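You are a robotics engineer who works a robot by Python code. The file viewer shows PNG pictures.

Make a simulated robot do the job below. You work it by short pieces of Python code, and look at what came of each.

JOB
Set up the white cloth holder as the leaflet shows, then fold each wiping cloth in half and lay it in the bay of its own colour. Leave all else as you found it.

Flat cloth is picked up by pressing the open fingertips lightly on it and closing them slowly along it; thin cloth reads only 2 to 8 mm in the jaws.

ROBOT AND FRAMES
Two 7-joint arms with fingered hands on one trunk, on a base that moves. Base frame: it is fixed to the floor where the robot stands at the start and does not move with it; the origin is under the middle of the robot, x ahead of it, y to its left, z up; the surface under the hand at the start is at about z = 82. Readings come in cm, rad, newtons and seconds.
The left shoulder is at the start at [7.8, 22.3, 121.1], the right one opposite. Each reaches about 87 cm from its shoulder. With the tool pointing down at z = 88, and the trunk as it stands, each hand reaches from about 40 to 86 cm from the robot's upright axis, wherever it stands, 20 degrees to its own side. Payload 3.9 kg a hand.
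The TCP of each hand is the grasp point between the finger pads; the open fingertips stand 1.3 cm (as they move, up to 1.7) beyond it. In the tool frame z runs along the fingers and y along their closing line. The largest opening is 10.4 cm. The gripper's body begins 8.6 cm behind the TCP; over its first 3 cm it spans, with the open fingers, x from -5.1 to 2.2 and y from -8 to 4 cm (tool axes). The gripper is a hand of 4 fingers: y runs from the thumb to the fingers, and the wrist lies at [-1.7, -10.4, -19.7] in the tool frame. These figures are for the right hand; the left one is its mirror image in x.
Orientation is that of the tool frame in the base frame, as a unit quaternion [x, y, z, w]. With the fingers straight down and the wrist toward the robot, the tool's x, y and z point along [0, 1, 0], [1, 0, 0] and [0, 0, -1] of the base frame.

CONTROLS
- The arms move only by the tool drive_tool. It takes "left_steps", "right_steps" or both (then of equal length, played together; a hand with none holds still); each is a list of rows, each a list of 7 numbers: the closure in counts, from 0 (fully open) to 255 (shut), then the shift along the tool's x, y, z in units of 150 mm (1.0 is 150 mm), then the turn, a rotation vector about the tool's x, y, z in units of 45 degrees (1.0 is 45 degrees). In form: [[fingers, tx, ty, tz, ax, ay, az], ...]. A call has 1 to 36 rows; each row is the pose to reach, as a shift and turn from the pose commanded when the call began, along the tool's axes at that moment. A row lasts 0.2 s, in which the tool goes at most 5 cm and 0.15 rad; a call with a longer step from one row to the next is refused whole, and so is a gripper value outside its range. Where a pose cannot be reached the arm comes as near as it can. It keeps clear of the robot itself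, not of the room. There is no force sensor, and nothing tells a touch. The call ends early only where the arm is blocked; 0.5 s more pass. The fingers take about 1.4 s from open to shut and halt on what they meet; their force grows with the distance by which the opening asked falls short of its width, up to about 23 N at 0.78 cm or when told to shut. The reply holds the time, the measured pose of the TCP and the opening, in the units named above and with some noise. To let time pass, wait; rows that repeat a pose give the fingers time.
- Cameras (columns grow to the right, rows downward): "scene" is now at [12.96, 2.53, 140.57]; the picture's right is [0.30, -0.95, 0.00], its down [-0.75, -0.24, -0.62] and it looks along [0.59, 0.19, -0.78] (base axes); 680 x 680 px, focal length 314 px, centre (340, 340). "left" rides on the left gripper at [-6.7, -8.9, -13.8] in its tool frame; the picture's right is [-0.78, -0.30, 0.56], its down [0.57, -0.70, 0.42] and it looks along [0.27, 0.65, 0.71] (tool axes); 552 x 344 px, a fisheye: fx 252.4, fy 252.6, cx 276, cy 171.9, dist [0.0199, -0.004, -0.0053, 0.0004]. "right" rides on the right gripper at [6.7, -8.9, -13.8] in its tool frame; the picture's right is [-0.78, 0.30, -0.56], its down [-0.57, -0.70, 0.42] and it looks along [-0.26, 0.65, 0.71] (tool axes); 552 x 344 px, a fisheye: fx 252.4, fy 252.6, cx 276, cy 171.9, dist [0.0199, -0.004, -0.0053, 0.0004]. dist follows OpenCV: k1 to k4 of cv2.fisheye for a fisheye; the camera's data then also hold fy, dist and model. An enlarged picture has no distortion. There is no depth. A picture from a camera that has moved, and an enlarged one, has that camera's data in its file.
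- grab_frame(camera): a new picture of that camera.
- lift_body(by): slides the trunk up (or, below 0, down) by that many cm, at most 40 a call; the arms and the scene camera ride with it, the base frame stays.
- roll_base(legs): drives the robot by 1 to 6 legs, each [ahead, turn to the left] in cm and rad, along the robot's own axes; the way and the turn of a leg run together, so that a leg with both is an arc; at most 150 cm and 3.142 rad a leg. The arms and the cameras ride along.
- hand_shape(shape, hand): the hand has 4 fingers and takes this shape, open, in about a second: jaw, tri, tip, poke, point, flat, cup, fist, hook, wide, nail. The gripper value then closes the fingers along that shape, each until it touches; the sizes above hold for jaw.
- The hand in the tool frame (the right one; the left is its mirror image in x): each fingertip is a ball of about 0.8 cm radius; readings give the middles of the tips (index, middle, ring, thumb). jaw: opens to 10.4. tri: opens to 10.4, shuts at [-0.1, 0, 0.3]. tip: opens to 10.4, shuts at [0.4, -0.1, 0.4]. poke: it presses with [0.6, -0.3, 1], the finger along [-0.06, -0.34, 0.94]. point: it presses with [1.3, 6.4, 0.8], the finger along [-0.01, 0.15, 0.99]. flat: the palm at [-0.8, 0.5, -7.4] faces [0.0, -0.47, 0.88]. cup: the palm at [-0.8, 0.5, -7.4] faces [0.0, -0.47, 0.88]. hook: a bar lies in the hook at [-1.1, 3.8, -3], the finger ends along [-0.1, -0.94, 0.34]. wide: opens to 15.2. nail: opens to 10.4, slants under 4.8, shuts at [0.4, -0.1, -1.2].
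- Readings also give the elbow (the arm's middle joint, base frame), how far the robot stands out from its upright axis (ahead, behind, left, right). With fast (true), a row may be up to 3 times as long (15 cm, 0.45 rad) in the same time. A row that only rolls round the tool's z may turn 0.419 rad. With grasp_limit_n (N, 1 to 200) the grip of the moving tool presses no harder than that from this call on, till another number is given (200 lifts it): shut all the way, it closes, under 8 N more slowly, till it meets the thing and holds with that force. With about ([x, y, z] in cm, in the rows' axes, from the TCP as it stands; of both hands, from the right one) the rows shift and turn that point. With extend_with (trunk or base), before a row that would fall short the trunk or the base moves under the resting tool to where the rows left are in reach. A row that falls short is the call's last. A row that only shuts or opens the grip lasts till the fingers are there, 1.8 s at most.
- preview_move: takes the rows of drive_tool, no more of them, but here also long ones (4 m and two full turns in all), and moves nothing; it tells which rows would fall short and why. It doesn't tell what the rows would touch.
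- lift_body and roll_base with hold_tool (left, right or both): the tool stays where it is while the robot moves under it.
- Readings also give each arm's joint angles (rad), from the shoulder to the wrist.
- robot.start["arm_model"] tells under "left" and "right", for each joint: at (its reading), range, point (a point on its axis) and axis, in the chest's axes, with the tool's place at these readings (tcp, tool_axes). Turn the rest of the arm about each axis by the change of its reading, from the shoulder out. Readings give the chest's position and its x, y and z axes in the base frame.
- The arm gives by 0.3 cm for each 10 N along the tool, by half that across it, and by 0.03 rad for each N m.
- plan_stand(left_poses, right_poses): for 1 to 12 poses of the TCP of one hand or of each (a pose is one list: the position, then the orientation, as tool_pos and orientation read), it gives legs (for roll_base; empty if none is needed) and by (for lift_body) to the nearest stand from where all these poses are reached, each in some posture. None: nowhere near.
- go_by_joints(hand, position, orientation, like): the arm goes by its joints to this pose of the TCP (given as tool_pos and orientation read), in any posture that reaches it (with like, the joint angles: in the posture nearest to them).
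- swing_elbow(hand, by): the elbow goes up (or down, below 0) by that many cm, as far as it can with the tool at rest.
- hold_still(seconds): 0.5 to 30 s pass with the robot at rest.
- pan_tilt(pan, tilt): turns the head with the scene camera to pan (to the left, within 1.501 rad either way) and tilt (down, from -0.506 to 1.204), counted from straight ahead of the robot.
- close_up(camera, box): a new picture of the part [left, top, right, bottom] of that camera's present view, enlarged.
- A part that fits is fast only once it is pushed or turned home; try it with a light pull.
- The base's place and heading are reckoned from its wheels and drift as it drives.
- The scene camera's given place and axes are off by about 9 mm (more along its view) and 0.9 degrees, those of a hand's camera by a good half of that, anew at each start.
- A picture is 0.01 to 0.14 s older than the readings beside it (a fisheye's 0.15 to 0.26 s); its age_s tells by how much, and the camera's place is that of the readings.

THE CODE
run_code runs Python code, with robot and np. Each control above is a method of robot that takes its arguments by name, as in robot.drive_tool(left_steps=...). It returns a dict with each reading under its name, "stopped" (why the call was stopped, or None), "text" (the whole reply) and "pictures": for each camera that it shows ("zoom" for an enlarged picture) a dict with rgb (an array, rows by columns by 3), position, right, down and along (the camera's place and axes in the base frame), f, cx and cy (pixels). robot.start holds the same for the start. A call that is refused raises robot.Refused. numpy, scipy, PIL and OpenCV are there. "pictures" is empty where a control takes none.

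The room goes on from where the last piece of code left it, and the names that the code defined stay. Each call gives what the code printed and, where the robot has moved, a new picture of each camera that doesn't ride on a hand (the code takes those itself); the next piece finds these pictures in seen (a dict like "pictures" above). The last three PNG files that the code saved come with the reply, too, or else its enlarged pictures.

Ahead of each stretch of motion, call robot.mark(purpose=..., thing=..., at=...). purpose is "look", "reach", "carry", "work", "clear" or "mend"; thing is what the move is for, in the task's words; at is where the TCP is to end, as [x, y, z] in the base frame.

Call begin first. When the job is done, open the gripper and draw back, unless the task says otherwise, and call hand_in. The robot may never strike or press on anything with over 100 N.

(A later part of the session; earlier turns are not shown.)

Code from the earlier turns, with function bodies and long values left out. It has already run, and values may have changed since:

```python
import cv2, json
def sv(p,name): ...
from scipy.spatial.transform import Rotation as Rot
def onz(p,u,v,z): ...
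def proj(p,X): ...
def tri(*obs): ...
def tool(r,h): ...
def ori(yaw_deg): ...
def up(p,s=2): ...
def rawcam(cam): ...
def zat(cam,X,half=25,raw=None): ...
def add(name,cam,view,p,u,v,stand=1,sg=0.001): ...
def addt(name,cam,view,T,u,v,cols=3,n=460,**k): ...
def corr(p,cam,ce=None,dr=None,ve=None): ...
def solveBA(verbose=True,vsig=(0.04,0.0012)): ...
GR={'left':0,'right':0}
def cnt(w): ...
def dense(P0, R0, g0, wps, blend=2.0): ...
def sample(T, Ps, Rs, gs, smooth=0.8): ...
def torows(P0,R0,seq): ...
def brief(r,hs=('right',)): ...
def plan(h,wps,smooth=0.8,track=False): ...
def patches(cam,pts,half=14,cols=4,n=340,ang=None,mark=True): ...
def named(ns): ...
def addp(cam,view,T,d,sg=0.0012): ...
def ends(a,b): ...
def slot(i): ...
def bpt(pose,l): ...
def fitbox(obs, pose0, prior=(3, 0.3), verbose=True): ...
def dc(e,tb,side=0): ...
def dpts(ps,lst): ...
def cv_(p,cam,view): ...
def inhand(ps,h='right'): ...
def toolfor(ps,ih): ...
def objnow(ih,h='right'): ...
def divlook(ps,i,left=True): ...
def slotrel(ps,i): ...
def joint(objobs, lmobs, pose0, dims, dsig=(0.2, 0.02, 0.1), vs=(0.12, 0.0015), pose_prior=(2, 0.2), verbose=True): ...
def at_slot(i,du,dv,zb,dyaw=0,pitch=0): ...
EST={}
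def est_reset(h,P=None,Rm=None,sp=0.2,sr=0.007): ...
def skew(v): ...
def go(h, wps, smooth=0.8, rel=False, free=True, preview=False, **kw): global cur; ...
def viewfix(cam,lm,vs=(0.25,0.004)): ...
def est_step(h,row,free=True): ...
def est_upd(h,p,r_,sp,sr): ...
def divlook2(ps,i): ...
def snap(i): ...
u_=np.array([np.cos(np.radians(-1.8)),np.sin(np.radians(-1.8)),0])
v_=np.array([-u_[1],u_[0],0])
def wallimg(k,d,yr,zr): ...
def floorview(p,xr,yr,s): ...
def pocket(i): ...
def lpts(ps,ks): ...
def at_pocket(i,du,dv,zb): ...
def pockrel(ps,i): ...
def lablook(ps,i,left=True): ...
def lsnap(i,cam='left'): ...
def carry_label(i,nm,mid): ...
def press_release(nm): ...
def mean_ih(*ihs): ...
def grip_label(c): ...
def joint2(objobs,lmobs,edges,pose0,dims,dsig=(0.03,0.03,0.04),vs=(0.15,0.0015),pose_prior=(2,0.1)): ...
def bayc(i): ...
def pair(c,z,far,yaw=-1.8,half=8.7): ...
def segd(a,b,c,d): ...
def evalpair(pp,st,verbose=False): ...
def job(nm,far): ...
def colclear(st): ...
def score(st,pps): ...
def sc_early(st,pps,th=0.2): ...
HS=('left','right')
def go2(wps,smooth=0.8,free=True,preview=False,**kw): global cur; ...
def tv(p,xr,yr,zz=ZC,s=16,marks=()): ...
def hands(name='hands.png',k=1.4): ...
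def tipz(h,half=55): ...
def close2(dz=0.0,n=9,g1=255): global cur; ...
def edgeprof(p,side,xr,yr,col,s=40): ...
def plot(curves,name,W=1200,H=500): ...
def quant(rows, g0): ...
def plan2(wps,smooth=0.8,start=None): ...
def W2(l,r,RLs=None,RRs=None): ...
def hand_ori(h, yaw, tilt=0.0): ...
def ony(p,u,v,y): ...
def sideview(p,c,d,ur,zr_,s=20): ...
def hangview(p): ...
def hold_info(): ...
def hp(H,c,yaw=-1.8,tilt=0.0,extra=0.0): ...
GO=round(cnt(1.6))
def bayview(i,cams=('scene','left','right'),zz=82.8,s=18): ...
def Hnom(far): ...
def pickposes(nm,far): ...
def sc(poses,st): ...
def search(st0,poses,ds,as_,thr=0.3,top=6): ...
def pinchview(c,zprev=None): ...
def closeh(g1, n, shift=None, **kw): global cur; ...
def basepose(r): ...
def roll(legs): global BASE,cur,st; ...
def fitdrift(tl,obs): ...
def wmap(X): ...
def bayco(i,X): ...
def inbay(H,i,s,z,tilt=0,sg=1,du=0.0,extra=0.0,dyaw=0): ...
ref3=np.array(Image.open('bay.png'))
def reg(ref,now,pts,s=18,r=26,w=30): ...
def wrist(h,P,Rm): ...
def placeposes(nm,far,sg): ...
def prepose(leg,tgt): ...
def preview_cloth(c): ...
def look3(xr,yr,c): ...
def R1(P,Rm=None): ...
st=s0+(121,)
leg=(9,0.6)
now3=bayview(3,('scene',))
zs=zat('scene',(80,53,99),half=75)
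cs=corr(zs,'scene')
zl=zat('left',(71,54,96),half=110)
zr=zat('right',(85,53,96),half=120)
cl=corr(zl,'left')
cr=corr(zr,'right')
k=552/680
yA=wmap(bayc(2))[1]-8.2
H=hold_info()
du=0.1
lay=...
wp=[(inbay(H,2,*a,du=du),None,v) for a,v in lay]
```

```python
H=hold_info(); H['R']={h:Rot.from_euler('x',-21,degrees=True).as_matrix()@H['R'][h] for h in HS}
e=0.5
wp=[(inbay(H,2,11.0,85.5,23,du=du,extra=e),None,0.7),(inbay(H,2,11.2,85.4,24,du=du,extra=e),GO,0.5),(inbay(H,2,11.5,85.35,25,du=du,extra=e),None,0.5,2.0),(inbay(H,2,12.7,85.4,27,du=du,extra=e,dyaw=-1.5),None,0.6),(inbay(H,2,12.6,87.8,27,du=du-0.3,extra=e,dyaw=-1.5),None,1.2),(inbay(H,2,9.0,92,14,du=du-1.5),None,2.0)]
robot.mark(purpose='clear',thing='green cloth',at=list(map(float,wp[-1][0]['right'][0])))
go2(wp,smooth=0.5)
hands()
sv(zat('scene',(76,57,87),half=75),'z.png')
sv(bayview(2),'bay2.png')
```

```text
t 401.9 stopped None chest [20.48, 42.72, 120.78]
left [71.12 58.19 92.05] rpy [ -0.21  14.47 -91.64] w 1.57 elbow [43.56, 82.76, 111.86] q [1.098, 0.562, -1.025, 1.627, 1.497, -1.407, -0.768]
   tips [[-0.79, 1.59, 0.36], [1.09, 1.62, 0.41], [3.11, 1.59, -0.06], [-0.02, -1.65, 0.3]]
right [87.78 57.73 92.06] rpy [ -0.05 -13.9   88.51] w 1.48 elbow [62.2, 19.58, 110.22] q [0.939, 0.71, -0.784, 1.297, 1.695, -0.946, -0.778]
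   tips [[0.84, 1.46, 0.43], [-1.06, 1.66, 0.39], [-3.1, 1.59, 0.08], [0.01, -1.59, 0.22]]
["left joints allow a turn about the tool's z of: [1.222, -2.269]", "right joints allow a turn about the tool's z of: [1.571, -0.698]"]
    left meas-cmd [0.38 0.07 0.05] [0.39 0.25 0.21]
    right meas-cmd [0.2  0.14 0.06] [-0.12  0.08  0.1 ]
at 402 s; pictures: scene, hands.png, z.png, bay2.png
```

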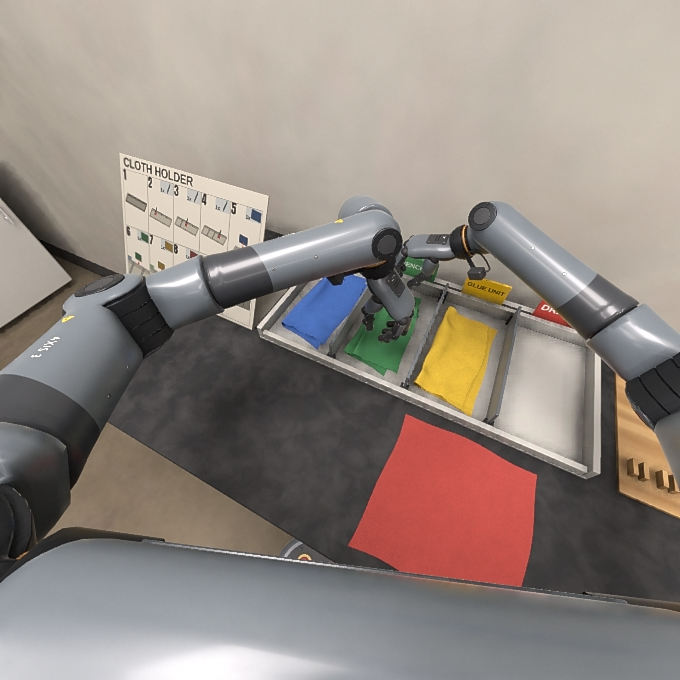

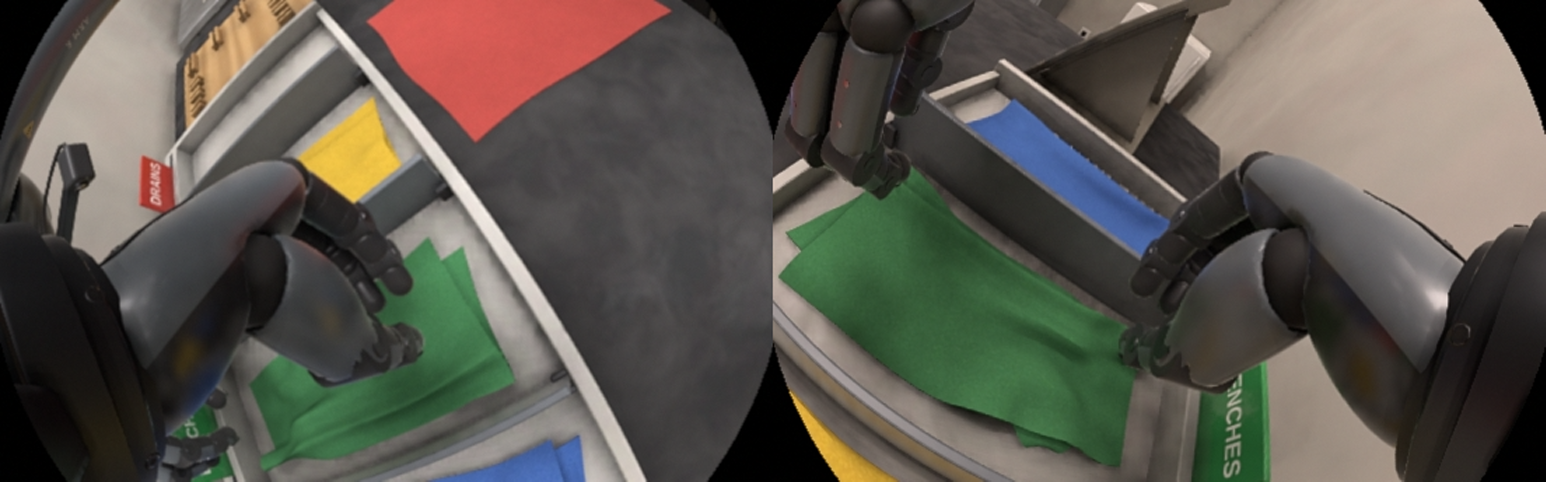

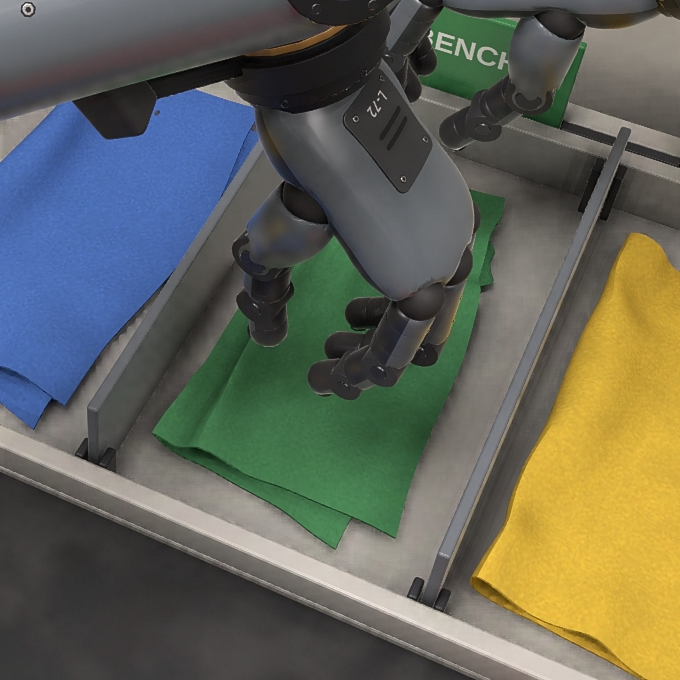

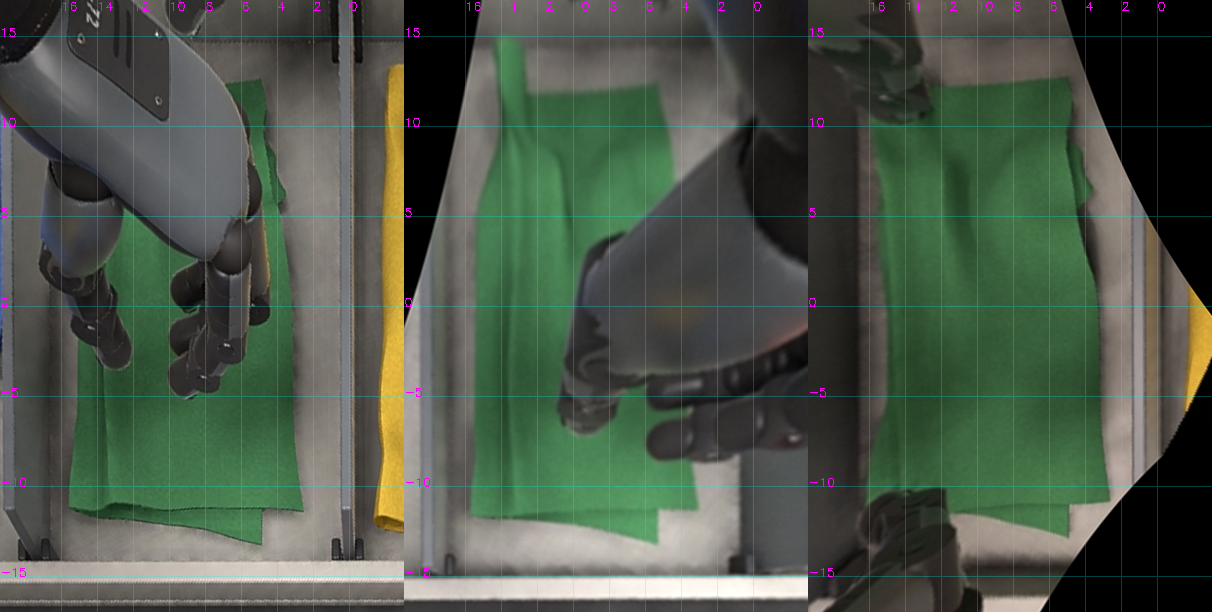

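```python
def bayp(i,u,s,z): 
    c=wmap(np.array(bayc(i),float)+u*u_+(s-8.2)*v_); c[2]=z; return c
za=zat('right',bayp(2,6,5,83),half=60); zb=zat('left',bayp(2,8,11,83),half=50)
def boost(im,g=1.6,k=1.25): return cv2.resize(np.clip(im.astype(float)*g,0,255).astype(np.uint8),None,fx=k,fy=k,interpolation=cv2.INTER_CUBIC)
sv(np.hstack([boost(za['rgb']),boost(zb['rgb'],1.3)]),'a.png')
sv(np.hstack([boost(zat('scene',bayp(2,7,5,83),half=28)['rgb'],1.4,1),boost(zat('scene',bayp(2,-11,9,83),half=35)['rgb'],1.4,1)]),'b.png')
```

```text
at 402 s; pictures: a.png, b.png
```

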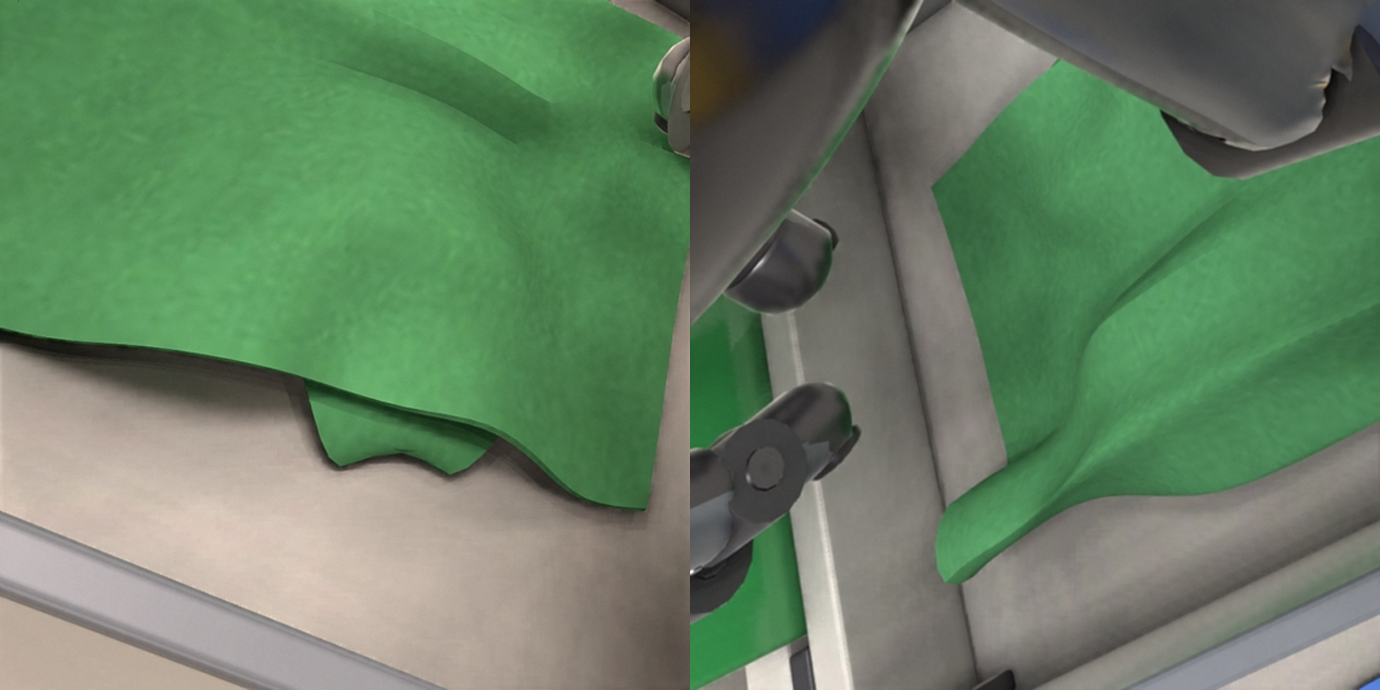

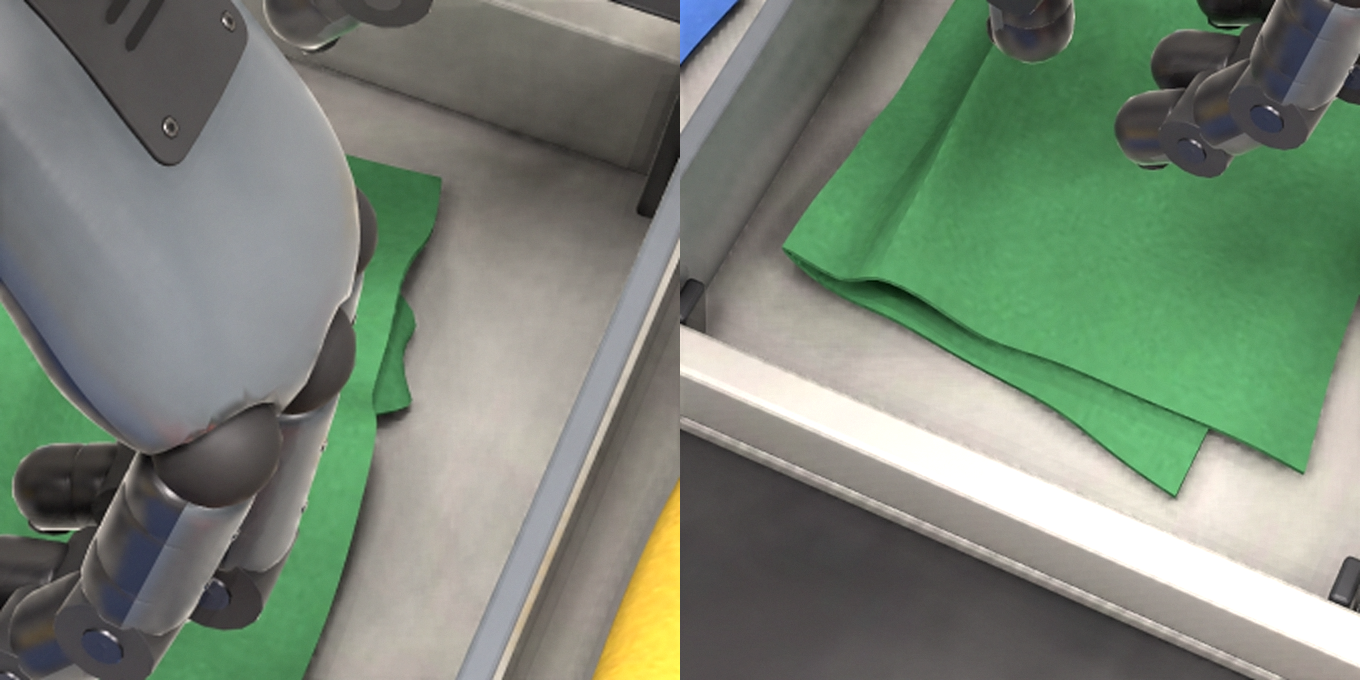

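```python
zsb=corr(zat('scene',bayp(2,7,5,83),half=28),'scene'); ca=corr(za,'right')
for nm,a_,b_ in [('P1',(338,468),(411,407)),('P2',(448,475),(414,325)),('top far corner',(647,510),(441,178))]:
    X,e=tri((ca,a_[0]/1.25,a_[1]/1.25),(zsb,*b_)); print(nm,bayco(2,X),e, 'on z=82.9:',bayco(2,onz(ca,a_[0]/1.25,a_[1]/1.25,82.9)),bayco(2,onz(zsb,*b_,82.9)))
for z_ in (83,83.5,84,84.5): print(z_,'top hem',bayco(2,onz(ca,380/1.25,402/1.25,z_)),bayco(2,onz(zsb,385,350,z_)))
print(bayco(2,ca['position']),bayco(2,zsb['position']))
Rp=ori(-10)@Rot.from_euler('x',-8,degrees=True).as_matrix()
for u in (6,11): print(evalpair({'left':(bayp(2,u,4.5,83.8),Rp),'right':(np.array([78,22,97.]),ori(88))},st,True))
```

```text
P1 [ 6.57  3.25 82.15] [0.12, 0.12] on z=82.9: [ 6.42  3.15 82.9 ] [ 5.81  3.07 82.9 ]
P2 [ 8.5   3.83 82.41] [0.06, 0.06] on z=82.9: [ 8.35  3.73 82.9 ] [ 7.98  3.73 82.9 ]
top far corner [12.73  4.65 82.55] [0.09, 0.09] on z=82.9: [12.59  4.61 82.9 ] [12.29  4.54 82.9 ]
83 top hem [ 6.59  4.26 83.  ] [ 6.96  4.03 83.  ]
83.5 top hem [ 6.45  4.09 83.5 ] [ 6.48  3.97 83.5 ]
84 top hem [ 6.32  3.91 84.  ] [ 6.    3.92 84.  ]
84.5 top hem [ 6.18  3.74 84.5 ] [ 5.53  3.87 84.5 ]
[  1.16  -2.63 103.02] [-48.44  -2.17 141.2 ]
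     left [ 0.85  0.16 -1.01  1.18  0.33 -0.85  0.7 ] err 0.00 mg 0.56 el [ 42.59  72.68 103.11] body 36.8 dd 35.6
     right [ 0.03  1.26  0.12  1.87  1.83 -1.4  -0.92] err 0.00 mg 0.61 el [ 46.57  -0.98 112.64] body 39.6 dd 35.6
0.5594316861026984
     left [ 1.05  0.04 -1.08  0.82  0.51 -0.69  0.66] err 0.00 mg 0.44 el [ 46.29  68.73 107.22] body 41.5 dd 35.3
     right [ 0.03  1.26  0.12  1.87  1.83 -1.4  -0.92] err 0.00 mg 0.61 el [ 46.57  -0.98 112.64] body 39.6 dd 35.3
0.43671113437281844
at 402 s; pictures: 1511_zoom.png
```

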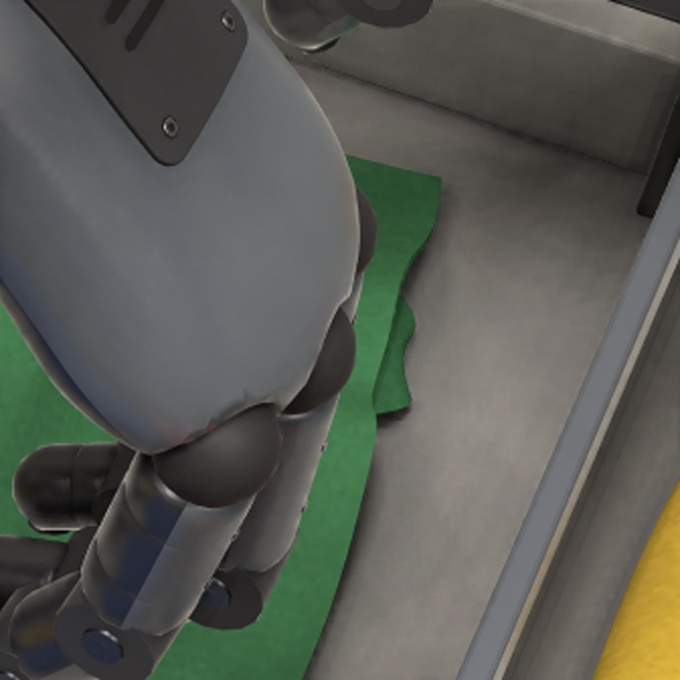

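```python
PT_=np.array([-0.6,-0.3,1.0]); Rp=ori(-6)@Rot.from_euler('x',-5,degrees=True).as_matrix()
def tipat(u,s,z): return bayp(2,u,s,z)-Rp@PT_
robot.mark(purpose='mend',thing='green cloth',at=list(map(float,tipat(6.8,4.3,82.5))))
wp=[(W2([73,57.5,94.5],[85,44,96],ori(-72),ori(88)),None,4.2),(W2(tipat(3.5,3.8,92.5),[78,22,97],ori(-22),ori(88)),None,4.2),({'left':(tipat(6.6,3.0,89.5),Rp)},None,2.5)]
seq=go2(wp,smooth=0.8,preview=True)
print([round(float(evalpair({h:seq[h][k][:2] for h in HS},st)),2) for k in range(0,len(seq['left']),2)])
go2(wp,smooth=0.8)
cur=robot.hand_shape(shape='poke',hand='left'); brief(cur,HS); GR['left']=0
hands(); sv(zat('scene',bayp(2,4,6,87),half=60),'z.png')
```

```text
16 every row is in reach
left fingertips at the last pose, as now bent (base frame): [[88.8, 51.3, 90.3], [88.9, 53.2, 90.3], [89.1, 55.2, 90.7], [85.6, 52.5, 90.1]]
right fingertips at the last pose, as now bent (base frame): [[77.3, 23.6, 96.6], [79.2, 23.6, 96.6], [81.2, 23.5, 97.0], [77.9, 20.5, 96.7]]
[0.63, 0.66, 0.66, 0.65, 0.63, 0.62, 0.61, 0.57]
t 405.5 stopped None chest [20.44, 42.75, 120.86]
left [87.08 52.41 90.54] rpy [-0.07 -4.87 -5.92] w 1.57 elbow [45.63, 74.1, 107.82] q [1.044, 0.22, -1.084, 1.262, 0.497, -1.03, 0.838]
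   tips [[-0.79, 1.59, 0.36], [1.09, 1.62, 0.41], [3.11, 1.59, -0.06], [-0.02, -1.65, 0.3]]
right [78.2  22.1  96.87] rpy [-0.34 -0.01 87.82] w 1.48 elbow [47.73, -1.32, 126.18] q [0.307, 1.766, -0.449, 1.859, 2.311, -1.018, -1.134]
   tips [[0.8, 1.61, 0.45], [-1.06, 1.66, 0.39], [-3.1, 1.59, 0.08], [0.01, -1.59, 0.22]]
["left joints allow a turn about the tool's z of: [1.222, -1.047]", "right joints allow a turn about the tool's z of: [0.698, -2.443]"]
    left meas-cmd [-0.16  0.23  0.02] [-0.06  0.13  0.07]
    right meas-cmd [ 0.2   0.1  -0.13] [-0.01 -0.34 -0.18]
t 407.1 stopped None chest [20.41, 42.73, 120.86]
left [87.05 52.37 90.59] rpy [-0.07 -4.87 -5.92] w 0.0 elbow [45.63, 74.1, 107.82] q [1.044, 0.22, -1.084, 1.262, 0.497, -1.03, 0.838]
   tips [[-0.64, -0.71, -0.03], [1.07, -0.38, -4.37], [3.03, -0.71, -4.98], [-1.83, 0.19, -3.34]]
right [78.17 22.08 96.88] rpy [-0.46 -0.12 87.71] w 1.48 elbow [47.73, -1.32, 126.18] q [0.307, 1.766, -0.449, 1.859, 2.311, -1.019, -1.134]
   tips [[0.8, 1.61, 0.45], [-1.06, 1.66, 0.39], [-3.1, 1.59, 0.08], [0.01, -1.59, 0.22]]
at 407 s; pictures: scene, hands.png, z.png
```

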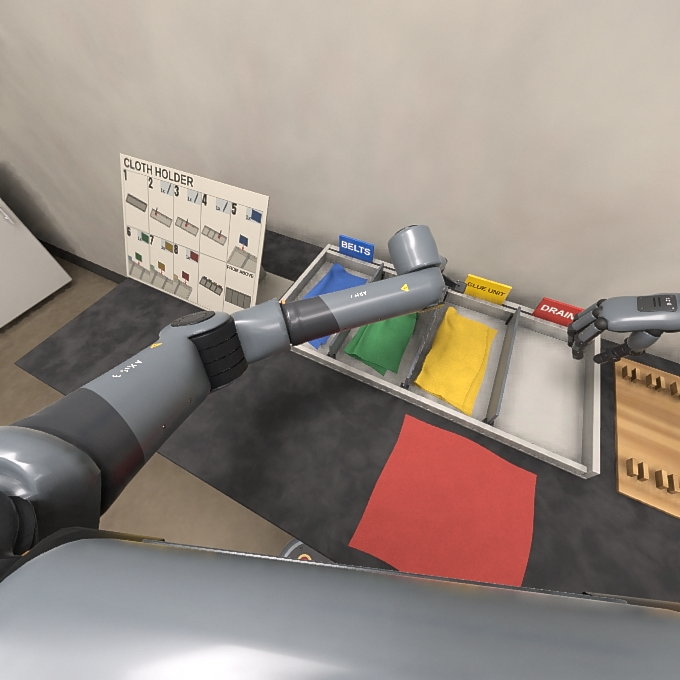

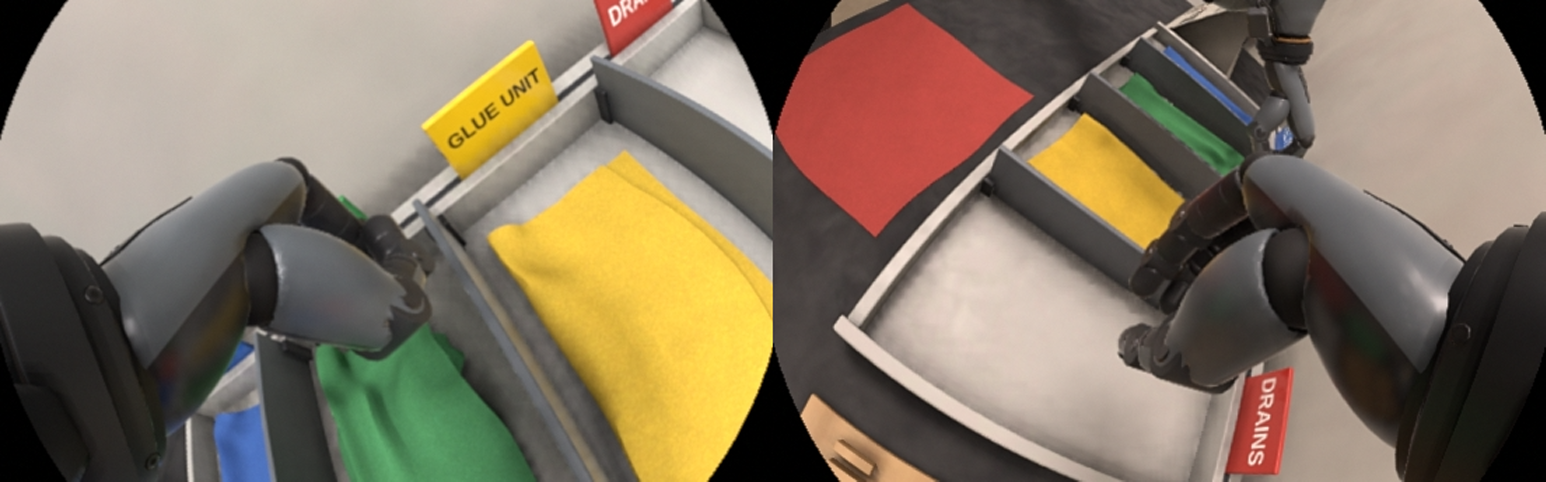

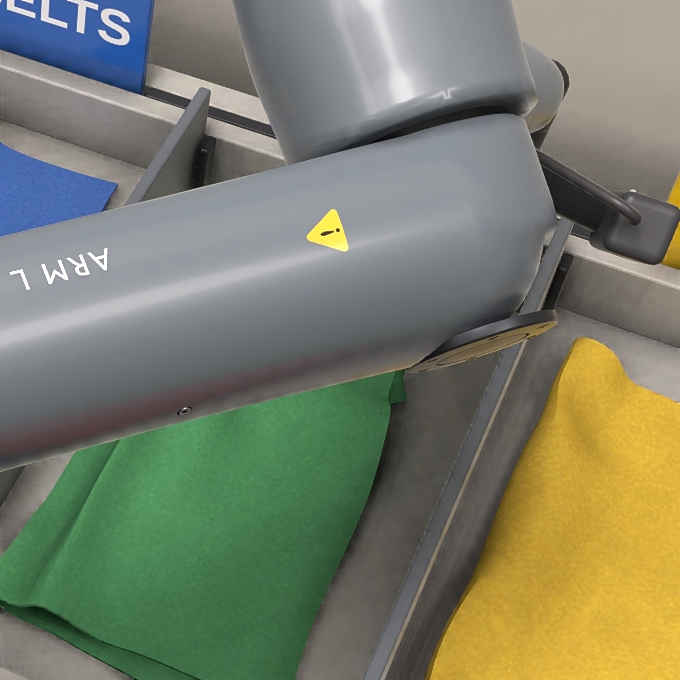

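```python
PT_=np.array([-0.64,-0.71,0.77])
def L1(u,s,z): return {'left':(tipat(u,s,z),Rp)}
go2([(L1(6.7,3.0,84.5),None,1.8),(L1(6.7,3.0,83.2),None,0.8),(L1(6.7,4.4,83.15),None,0.6),(L1(6.7,4.4,82.45),None,0.3)],smooth=0.4,free=False)
print(bayco(2,tool(cur,'left')[0]+tool(cur,'left')[1]@(np.array(cur['left_fingertips'][0])))-[0,0,0.8])
sv(np.hstack([boost(zat('left',bayp(2,7,4,83),half=55)['rgb'],1.6)]),'a.png')
```

```text
t 409.8 stopped None chest [20.42, 42.72, 120.86]
left [87.68 53.6  83.58] rpy [-0.07 -4.87 -5.92] w 0.0 elbow [44.89, 72.43, 105.87] q [0.981, 0.162, -1.129, 1.086, 0.443, -0.862, 0.826]
   tips [[-0.55, -1.0, -0.08], [1.09, -0.43, -4.53], [2.95, -0.74, -5.46], [-1.66, -0.27, -3.47]]
right [78.17 22.08 96.87] rpy [-0.46 -0.12 87.71] w 1.48 elbow [47.73, -1.32, 126.18] q [0.307, 1.766, -0.449, 1.859, 2.311, -1.018, -1.134]
   tips [[0.8, 1.61, 0.45], [-1.06, 1.66, 0.39], [-3.1, 1.59, 0.08], [0.01, -1.59, 0.22]]
["left joints allow a turn about the tool's z of: [0.873, -0.873]", "right joints allow a turn about the tool's z of: [0.698, -2.443]"]
    left meas-cmd [-0.13  0.03  0.3 ] [-0.06  0.13  0.07]
    right meas-cmd [ 0.13  0.06 -0.11] [ 0.1  -0.42 -0.29]
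[ 6.21  4.54 82.78]
at 410 s; pictures: scene, a.png
```

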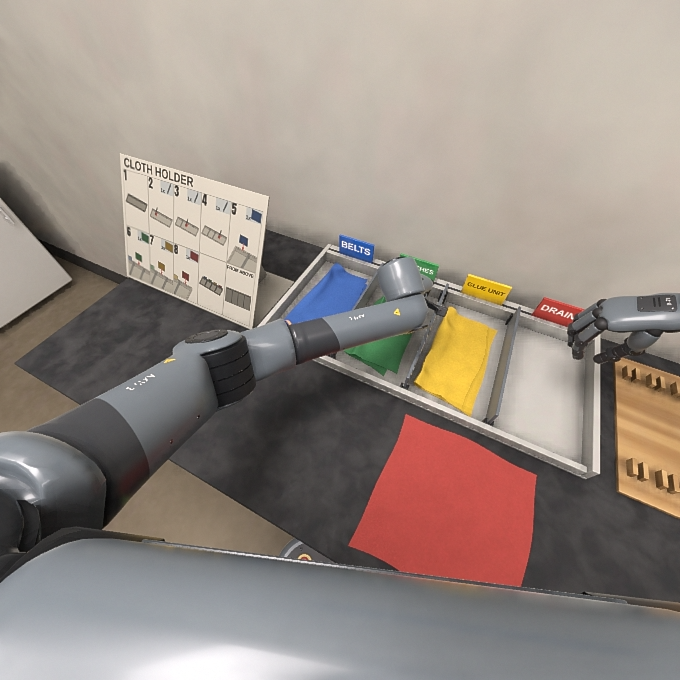

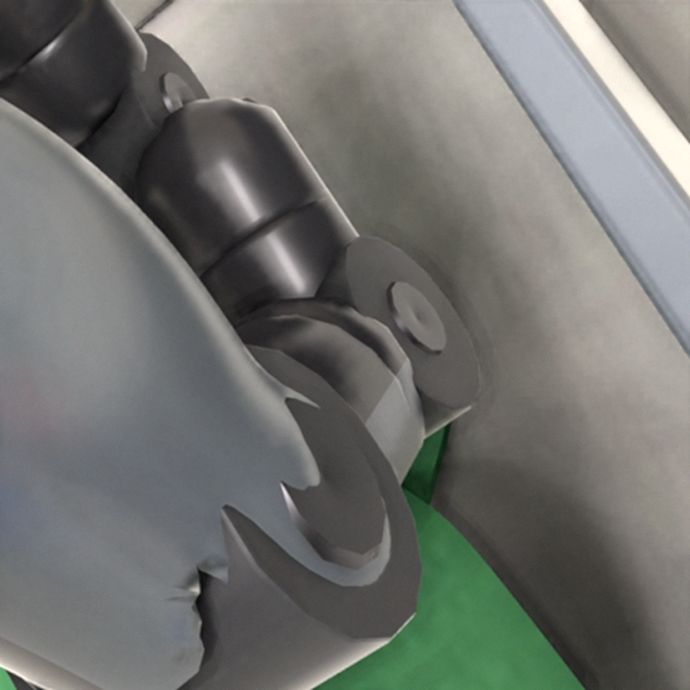

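```python
go2([(L1(7.3,4.35,82.55),None,0.5),(L1(11.8,3.4,82.55),None,0.5),(L1(11.6,3.3,83.6),None,0.8),(L1(8.5,3.2,88.5),None,1.8)],smooth=0.4,free=False)
sv(np.hstack([boost(zat('left',bayp(2,8,4,83),half=60)['rgb'],1.6),boost(zat('scene',bayp(2,6,6,84),half=45)['rgb'],1.3,690/680)]),'a.png')
sv(bayview(2),'bay2.png')
```

```text
t 413.5 stopped None chest [20.43, 42.74, 120.78]
left [89.75 52.54 89.38] rpy [-0.15 -4.96 -5.83] w 0.0 elbow [47.48, 72.97, 110.4] q [1.169, 0.208, -1.229, 1.107, 0.63, -0.895, 0.885]
   tips [[-0.69, 0.05, 0.33], [1.09, -0.43, -4.53], [2.95, -0.74, -5.46], [-0.65, -0.25, -4.0]]
right [78.18 22.09 96.92] rpy [-0.34 -0.01 87.71] w 1.48 elbow [47.73, -1.32, 126.18] q [0.307, 1.768, -0.447, 1.859, 2.314, -1.019, -1.134]
   tips [[0.8, 1.61, 0.45], [-1.06, 1.66, 0.39], [-3.1, 1.59, 0.08], [0.01, -1.59, 0.22]]
["left joints allow a turn about the tool's z of: [0.873, -0.873]", "right joints allow a turn about the tool's z of: [0.698, -2.443]"]
    left meas-cmd [0.18 0.22 0.05] [-0.15  0.06  0.16]
    right meas-cmd [ 0.14  0.07 -0.06] [-0.02 -0.31 -0.29]
at 414 s; pictures: scene, a.png, bay2.png
```

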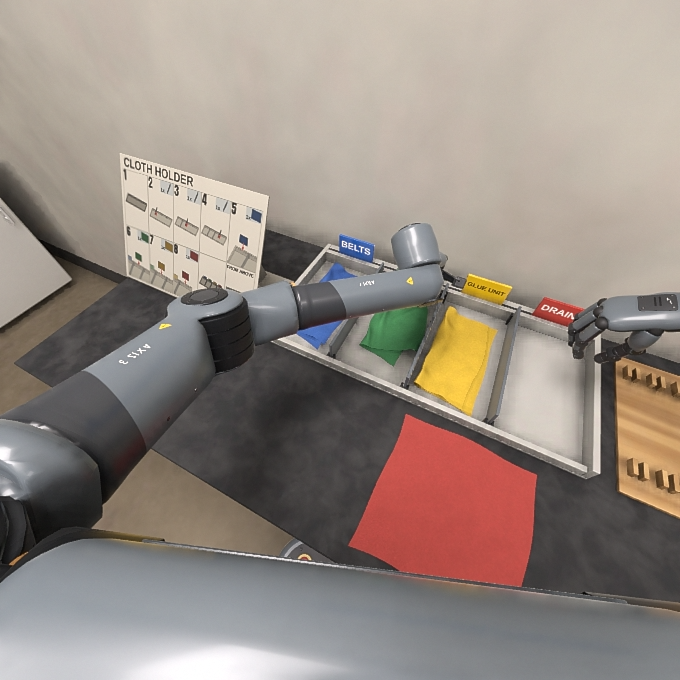

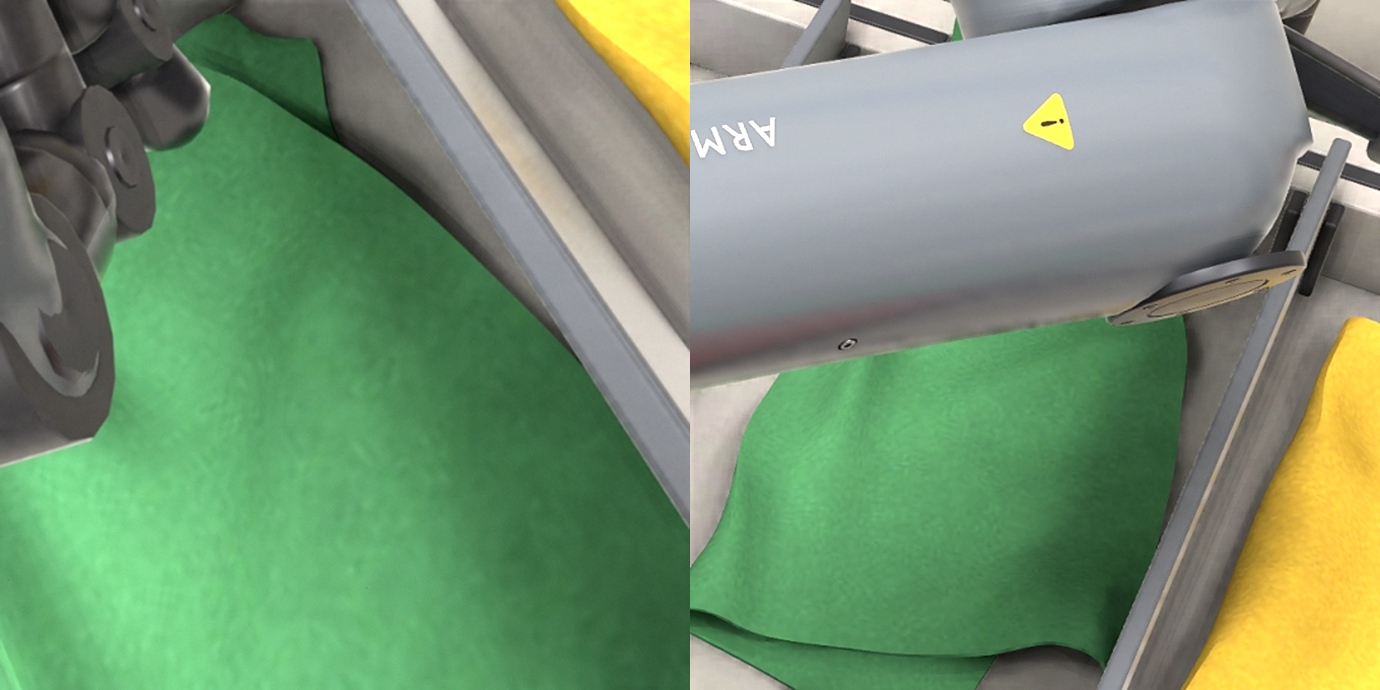

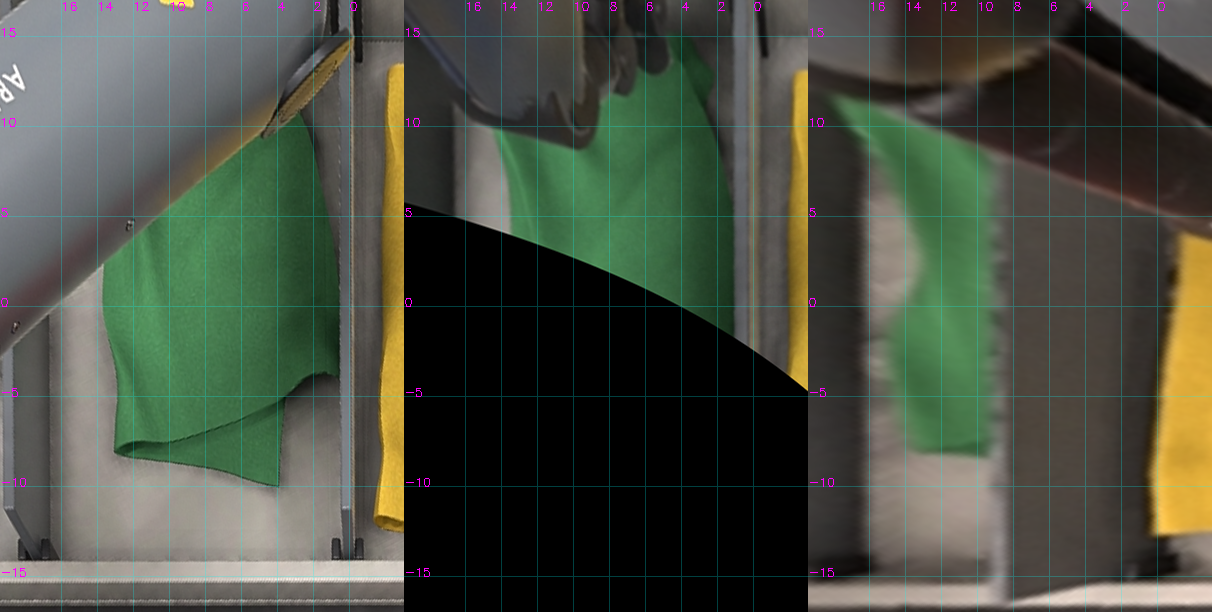

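```python
import inspect
z=zat('scene',(bayc(2)[0],bayc(2)[1],84),half=105); sv(z,'z.png'); hands(k=1.7); sv(bayview(2),'bay.png')
print(cur['left_tool_pos'],cur['left_fingertips'])
```

```text
[89.75, 52.54, 89.38] [[-0.69, 0.05, 0.33], [1.09, -0.43, -4.53], [2.95, -0.74, -5.46], [-0.65, -0.25, -4.0]]
at 414 s; pictures: z.png, hands.png, bay.png
```

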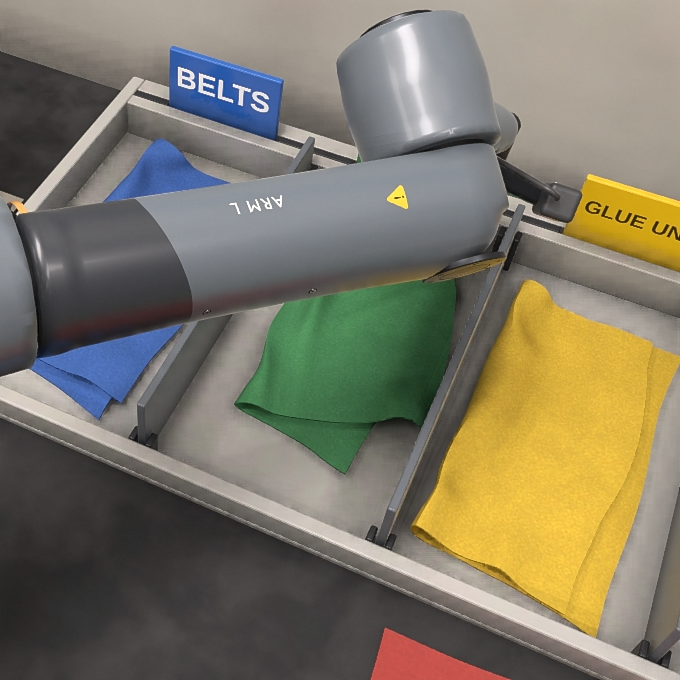

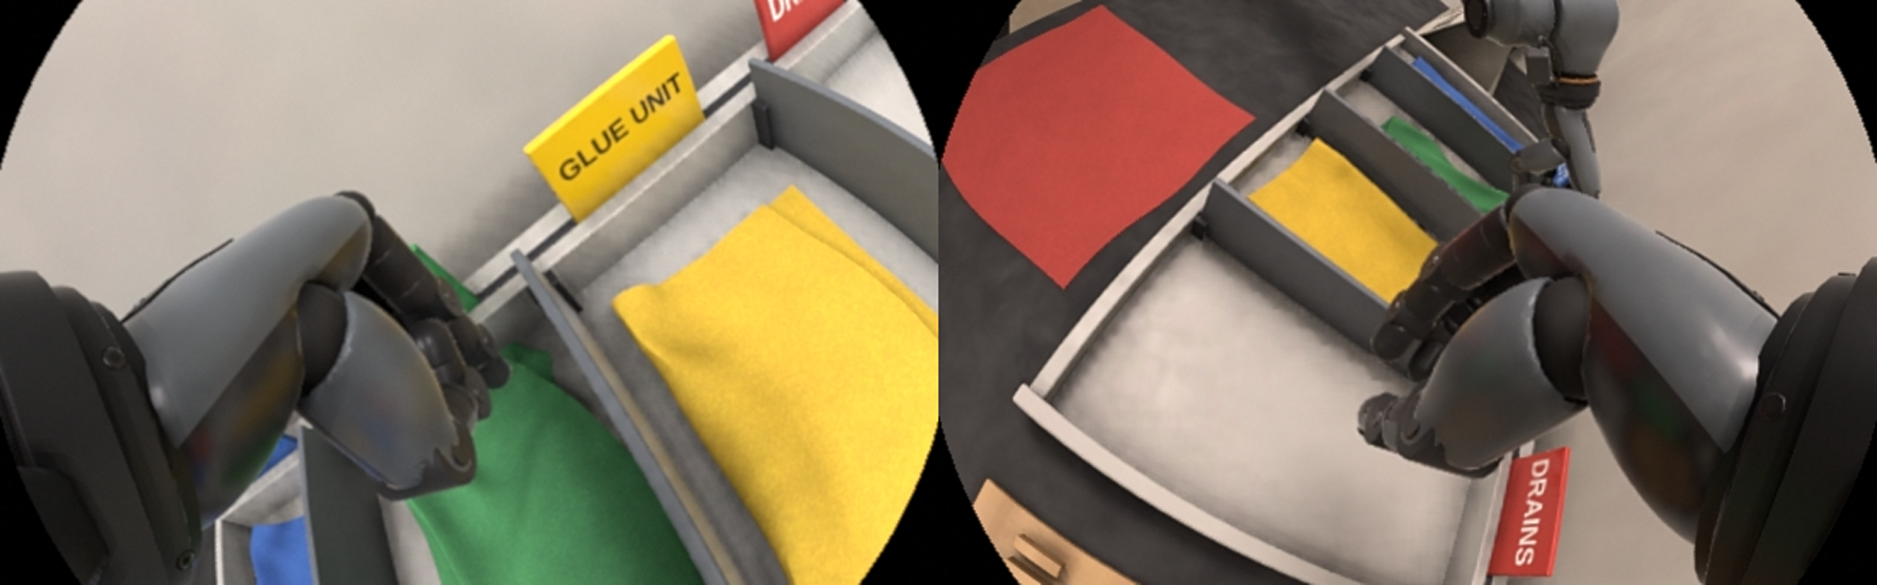

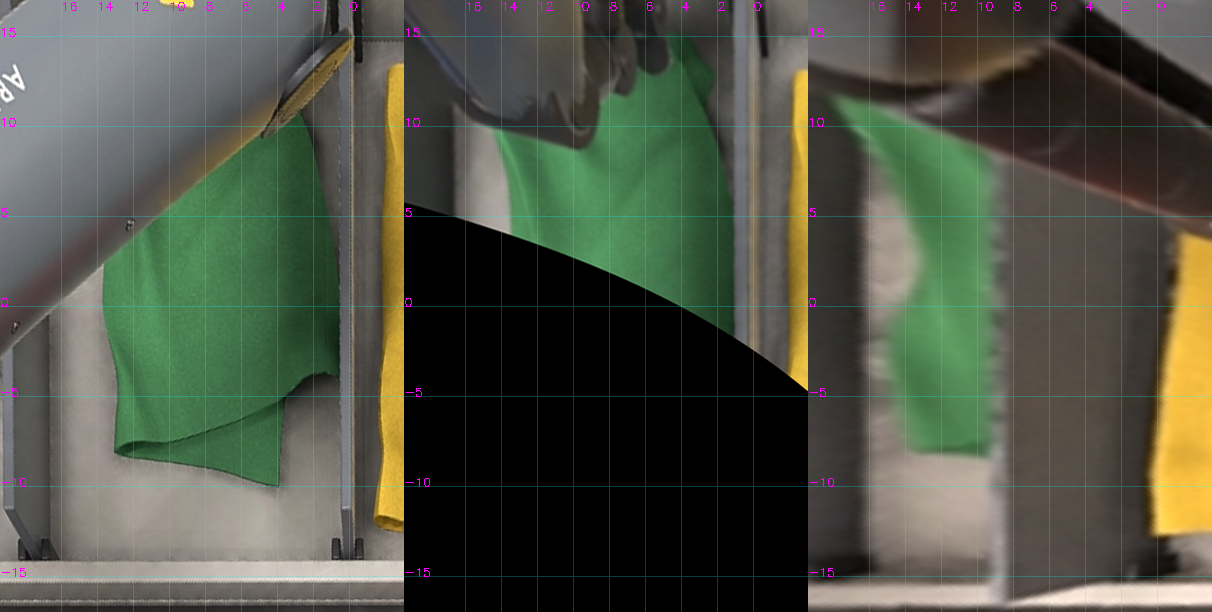

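```python
tipP=np.array(cur['left_tool_pos'])+Rp@np.array([-0.69,0.05,0.33]); print(tipP, bayco(2,tipP))
a=zat('left',tipP,half=55); b=zat('right',tipP,half=55)
for p in (a,b): print(p['rgb'].shape, proj(p,tipP[None]))
sv(boost(a['rgb']),'a.png'); sv(boost(b['rgb']),'b.png')
print(cur['left_joint angles'],cur['left_elbow'])
```

```text
[89.76 51.85 89.06] [ 9.38  3.32 89.06]
(552, 552, 3) [[271.58 262.72]]
(552, 552, 3) [[246.81 297.49]]
[1.169, 0.208, -1.229, 1.107, 0.63, -0.895, 0.885] [47.48, 72.97, 110.4]
at 414 s; pictures: a.png, b.png
```

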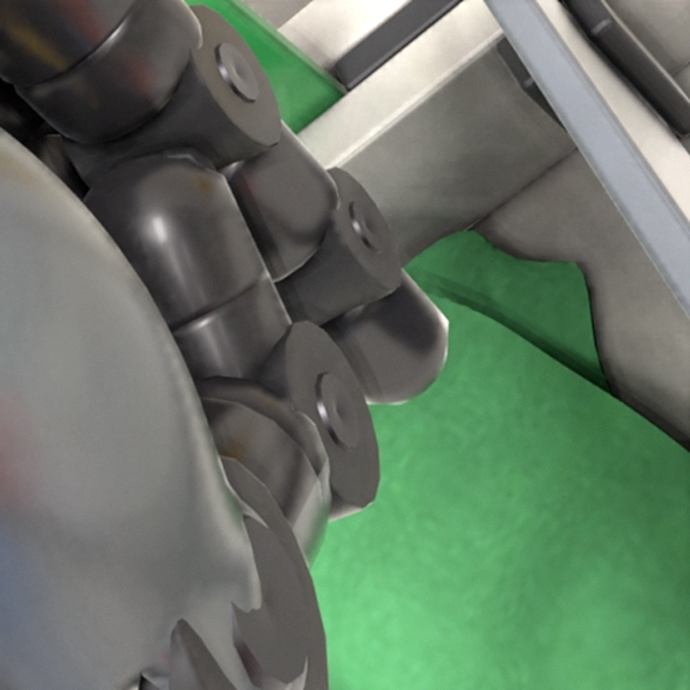

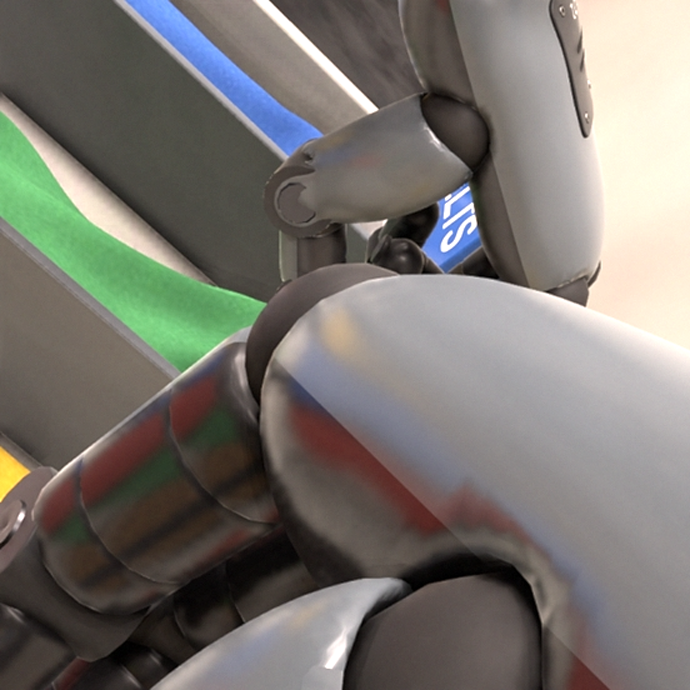

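```python
p0=rawcam('left')['rgb'].copy()
robot.mark(purpose='mend',thing='green cloth',at=list(tipat(5.5,3.4,89.5)))
go2([(L1(5.5,3.4,89.5),None,1.2)])
print(cur['left_fingertips'])
tipP=np.array(cur['left_tool_pos'])+Rp@np.array(cur['left_fingertips'][0])
a=zat('left',tipP,half=80); sv(boost(a['rgb']),'a.png'); hands(k=1.7); sv(bayview(2),'bay.png')
```

```text
t 415.0 stopped None chest [20.46, 42.71, 120.8]
left [86.64 52.72 90.43] rpy [ 0.   -4.79 -5.92] w 0.0 elbow [46.52, 76.11, 110.19] q [1.131, 0.314, -1.232, 1.319, 0.586, -0.979, 0.958]
   tips [[-0.69, 0.05, 0.33], [1.09, -0.43, -4.53], [2.95, -0.74, -5.46], [-0.65, -0.25, -4.0]]
right [78.2  22.07 96.89] rpy [-0.34 -0.01 87.71] w 1.48 elbow [47.73, -1.32, 126.18] q [0.307, 1.768, -0.447, 1.859, 2.313, -1.019, -1.133]
   tips [[0.8, 1.61, 0.45], [-1.06, 1.66, 0.39], [-3.1, 1.59, 0.08], [0.01, -1.59, 0.22]]
["left joints allow a turn about the tool's z of: [1.222, -1.222]", "right joints allow a turn about the tool's z of: [0.698, -2.443]"]
    left meas-cmd [0.06 0.11 0.1 ] [0.03 0.21 0.08]
    right meas-cmd [ 0.16  0.05 -0.09] [-0.02 -0.31 -0.29]
[[-0.69, 0.05, 0.33], [1.09, -0.43, -4.53], [2.95, -0.74, -5.46], [-0.65, -0.25, -4.0]]
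at 415 s; pictures: scene, a.png, hands.png, bay.png
```

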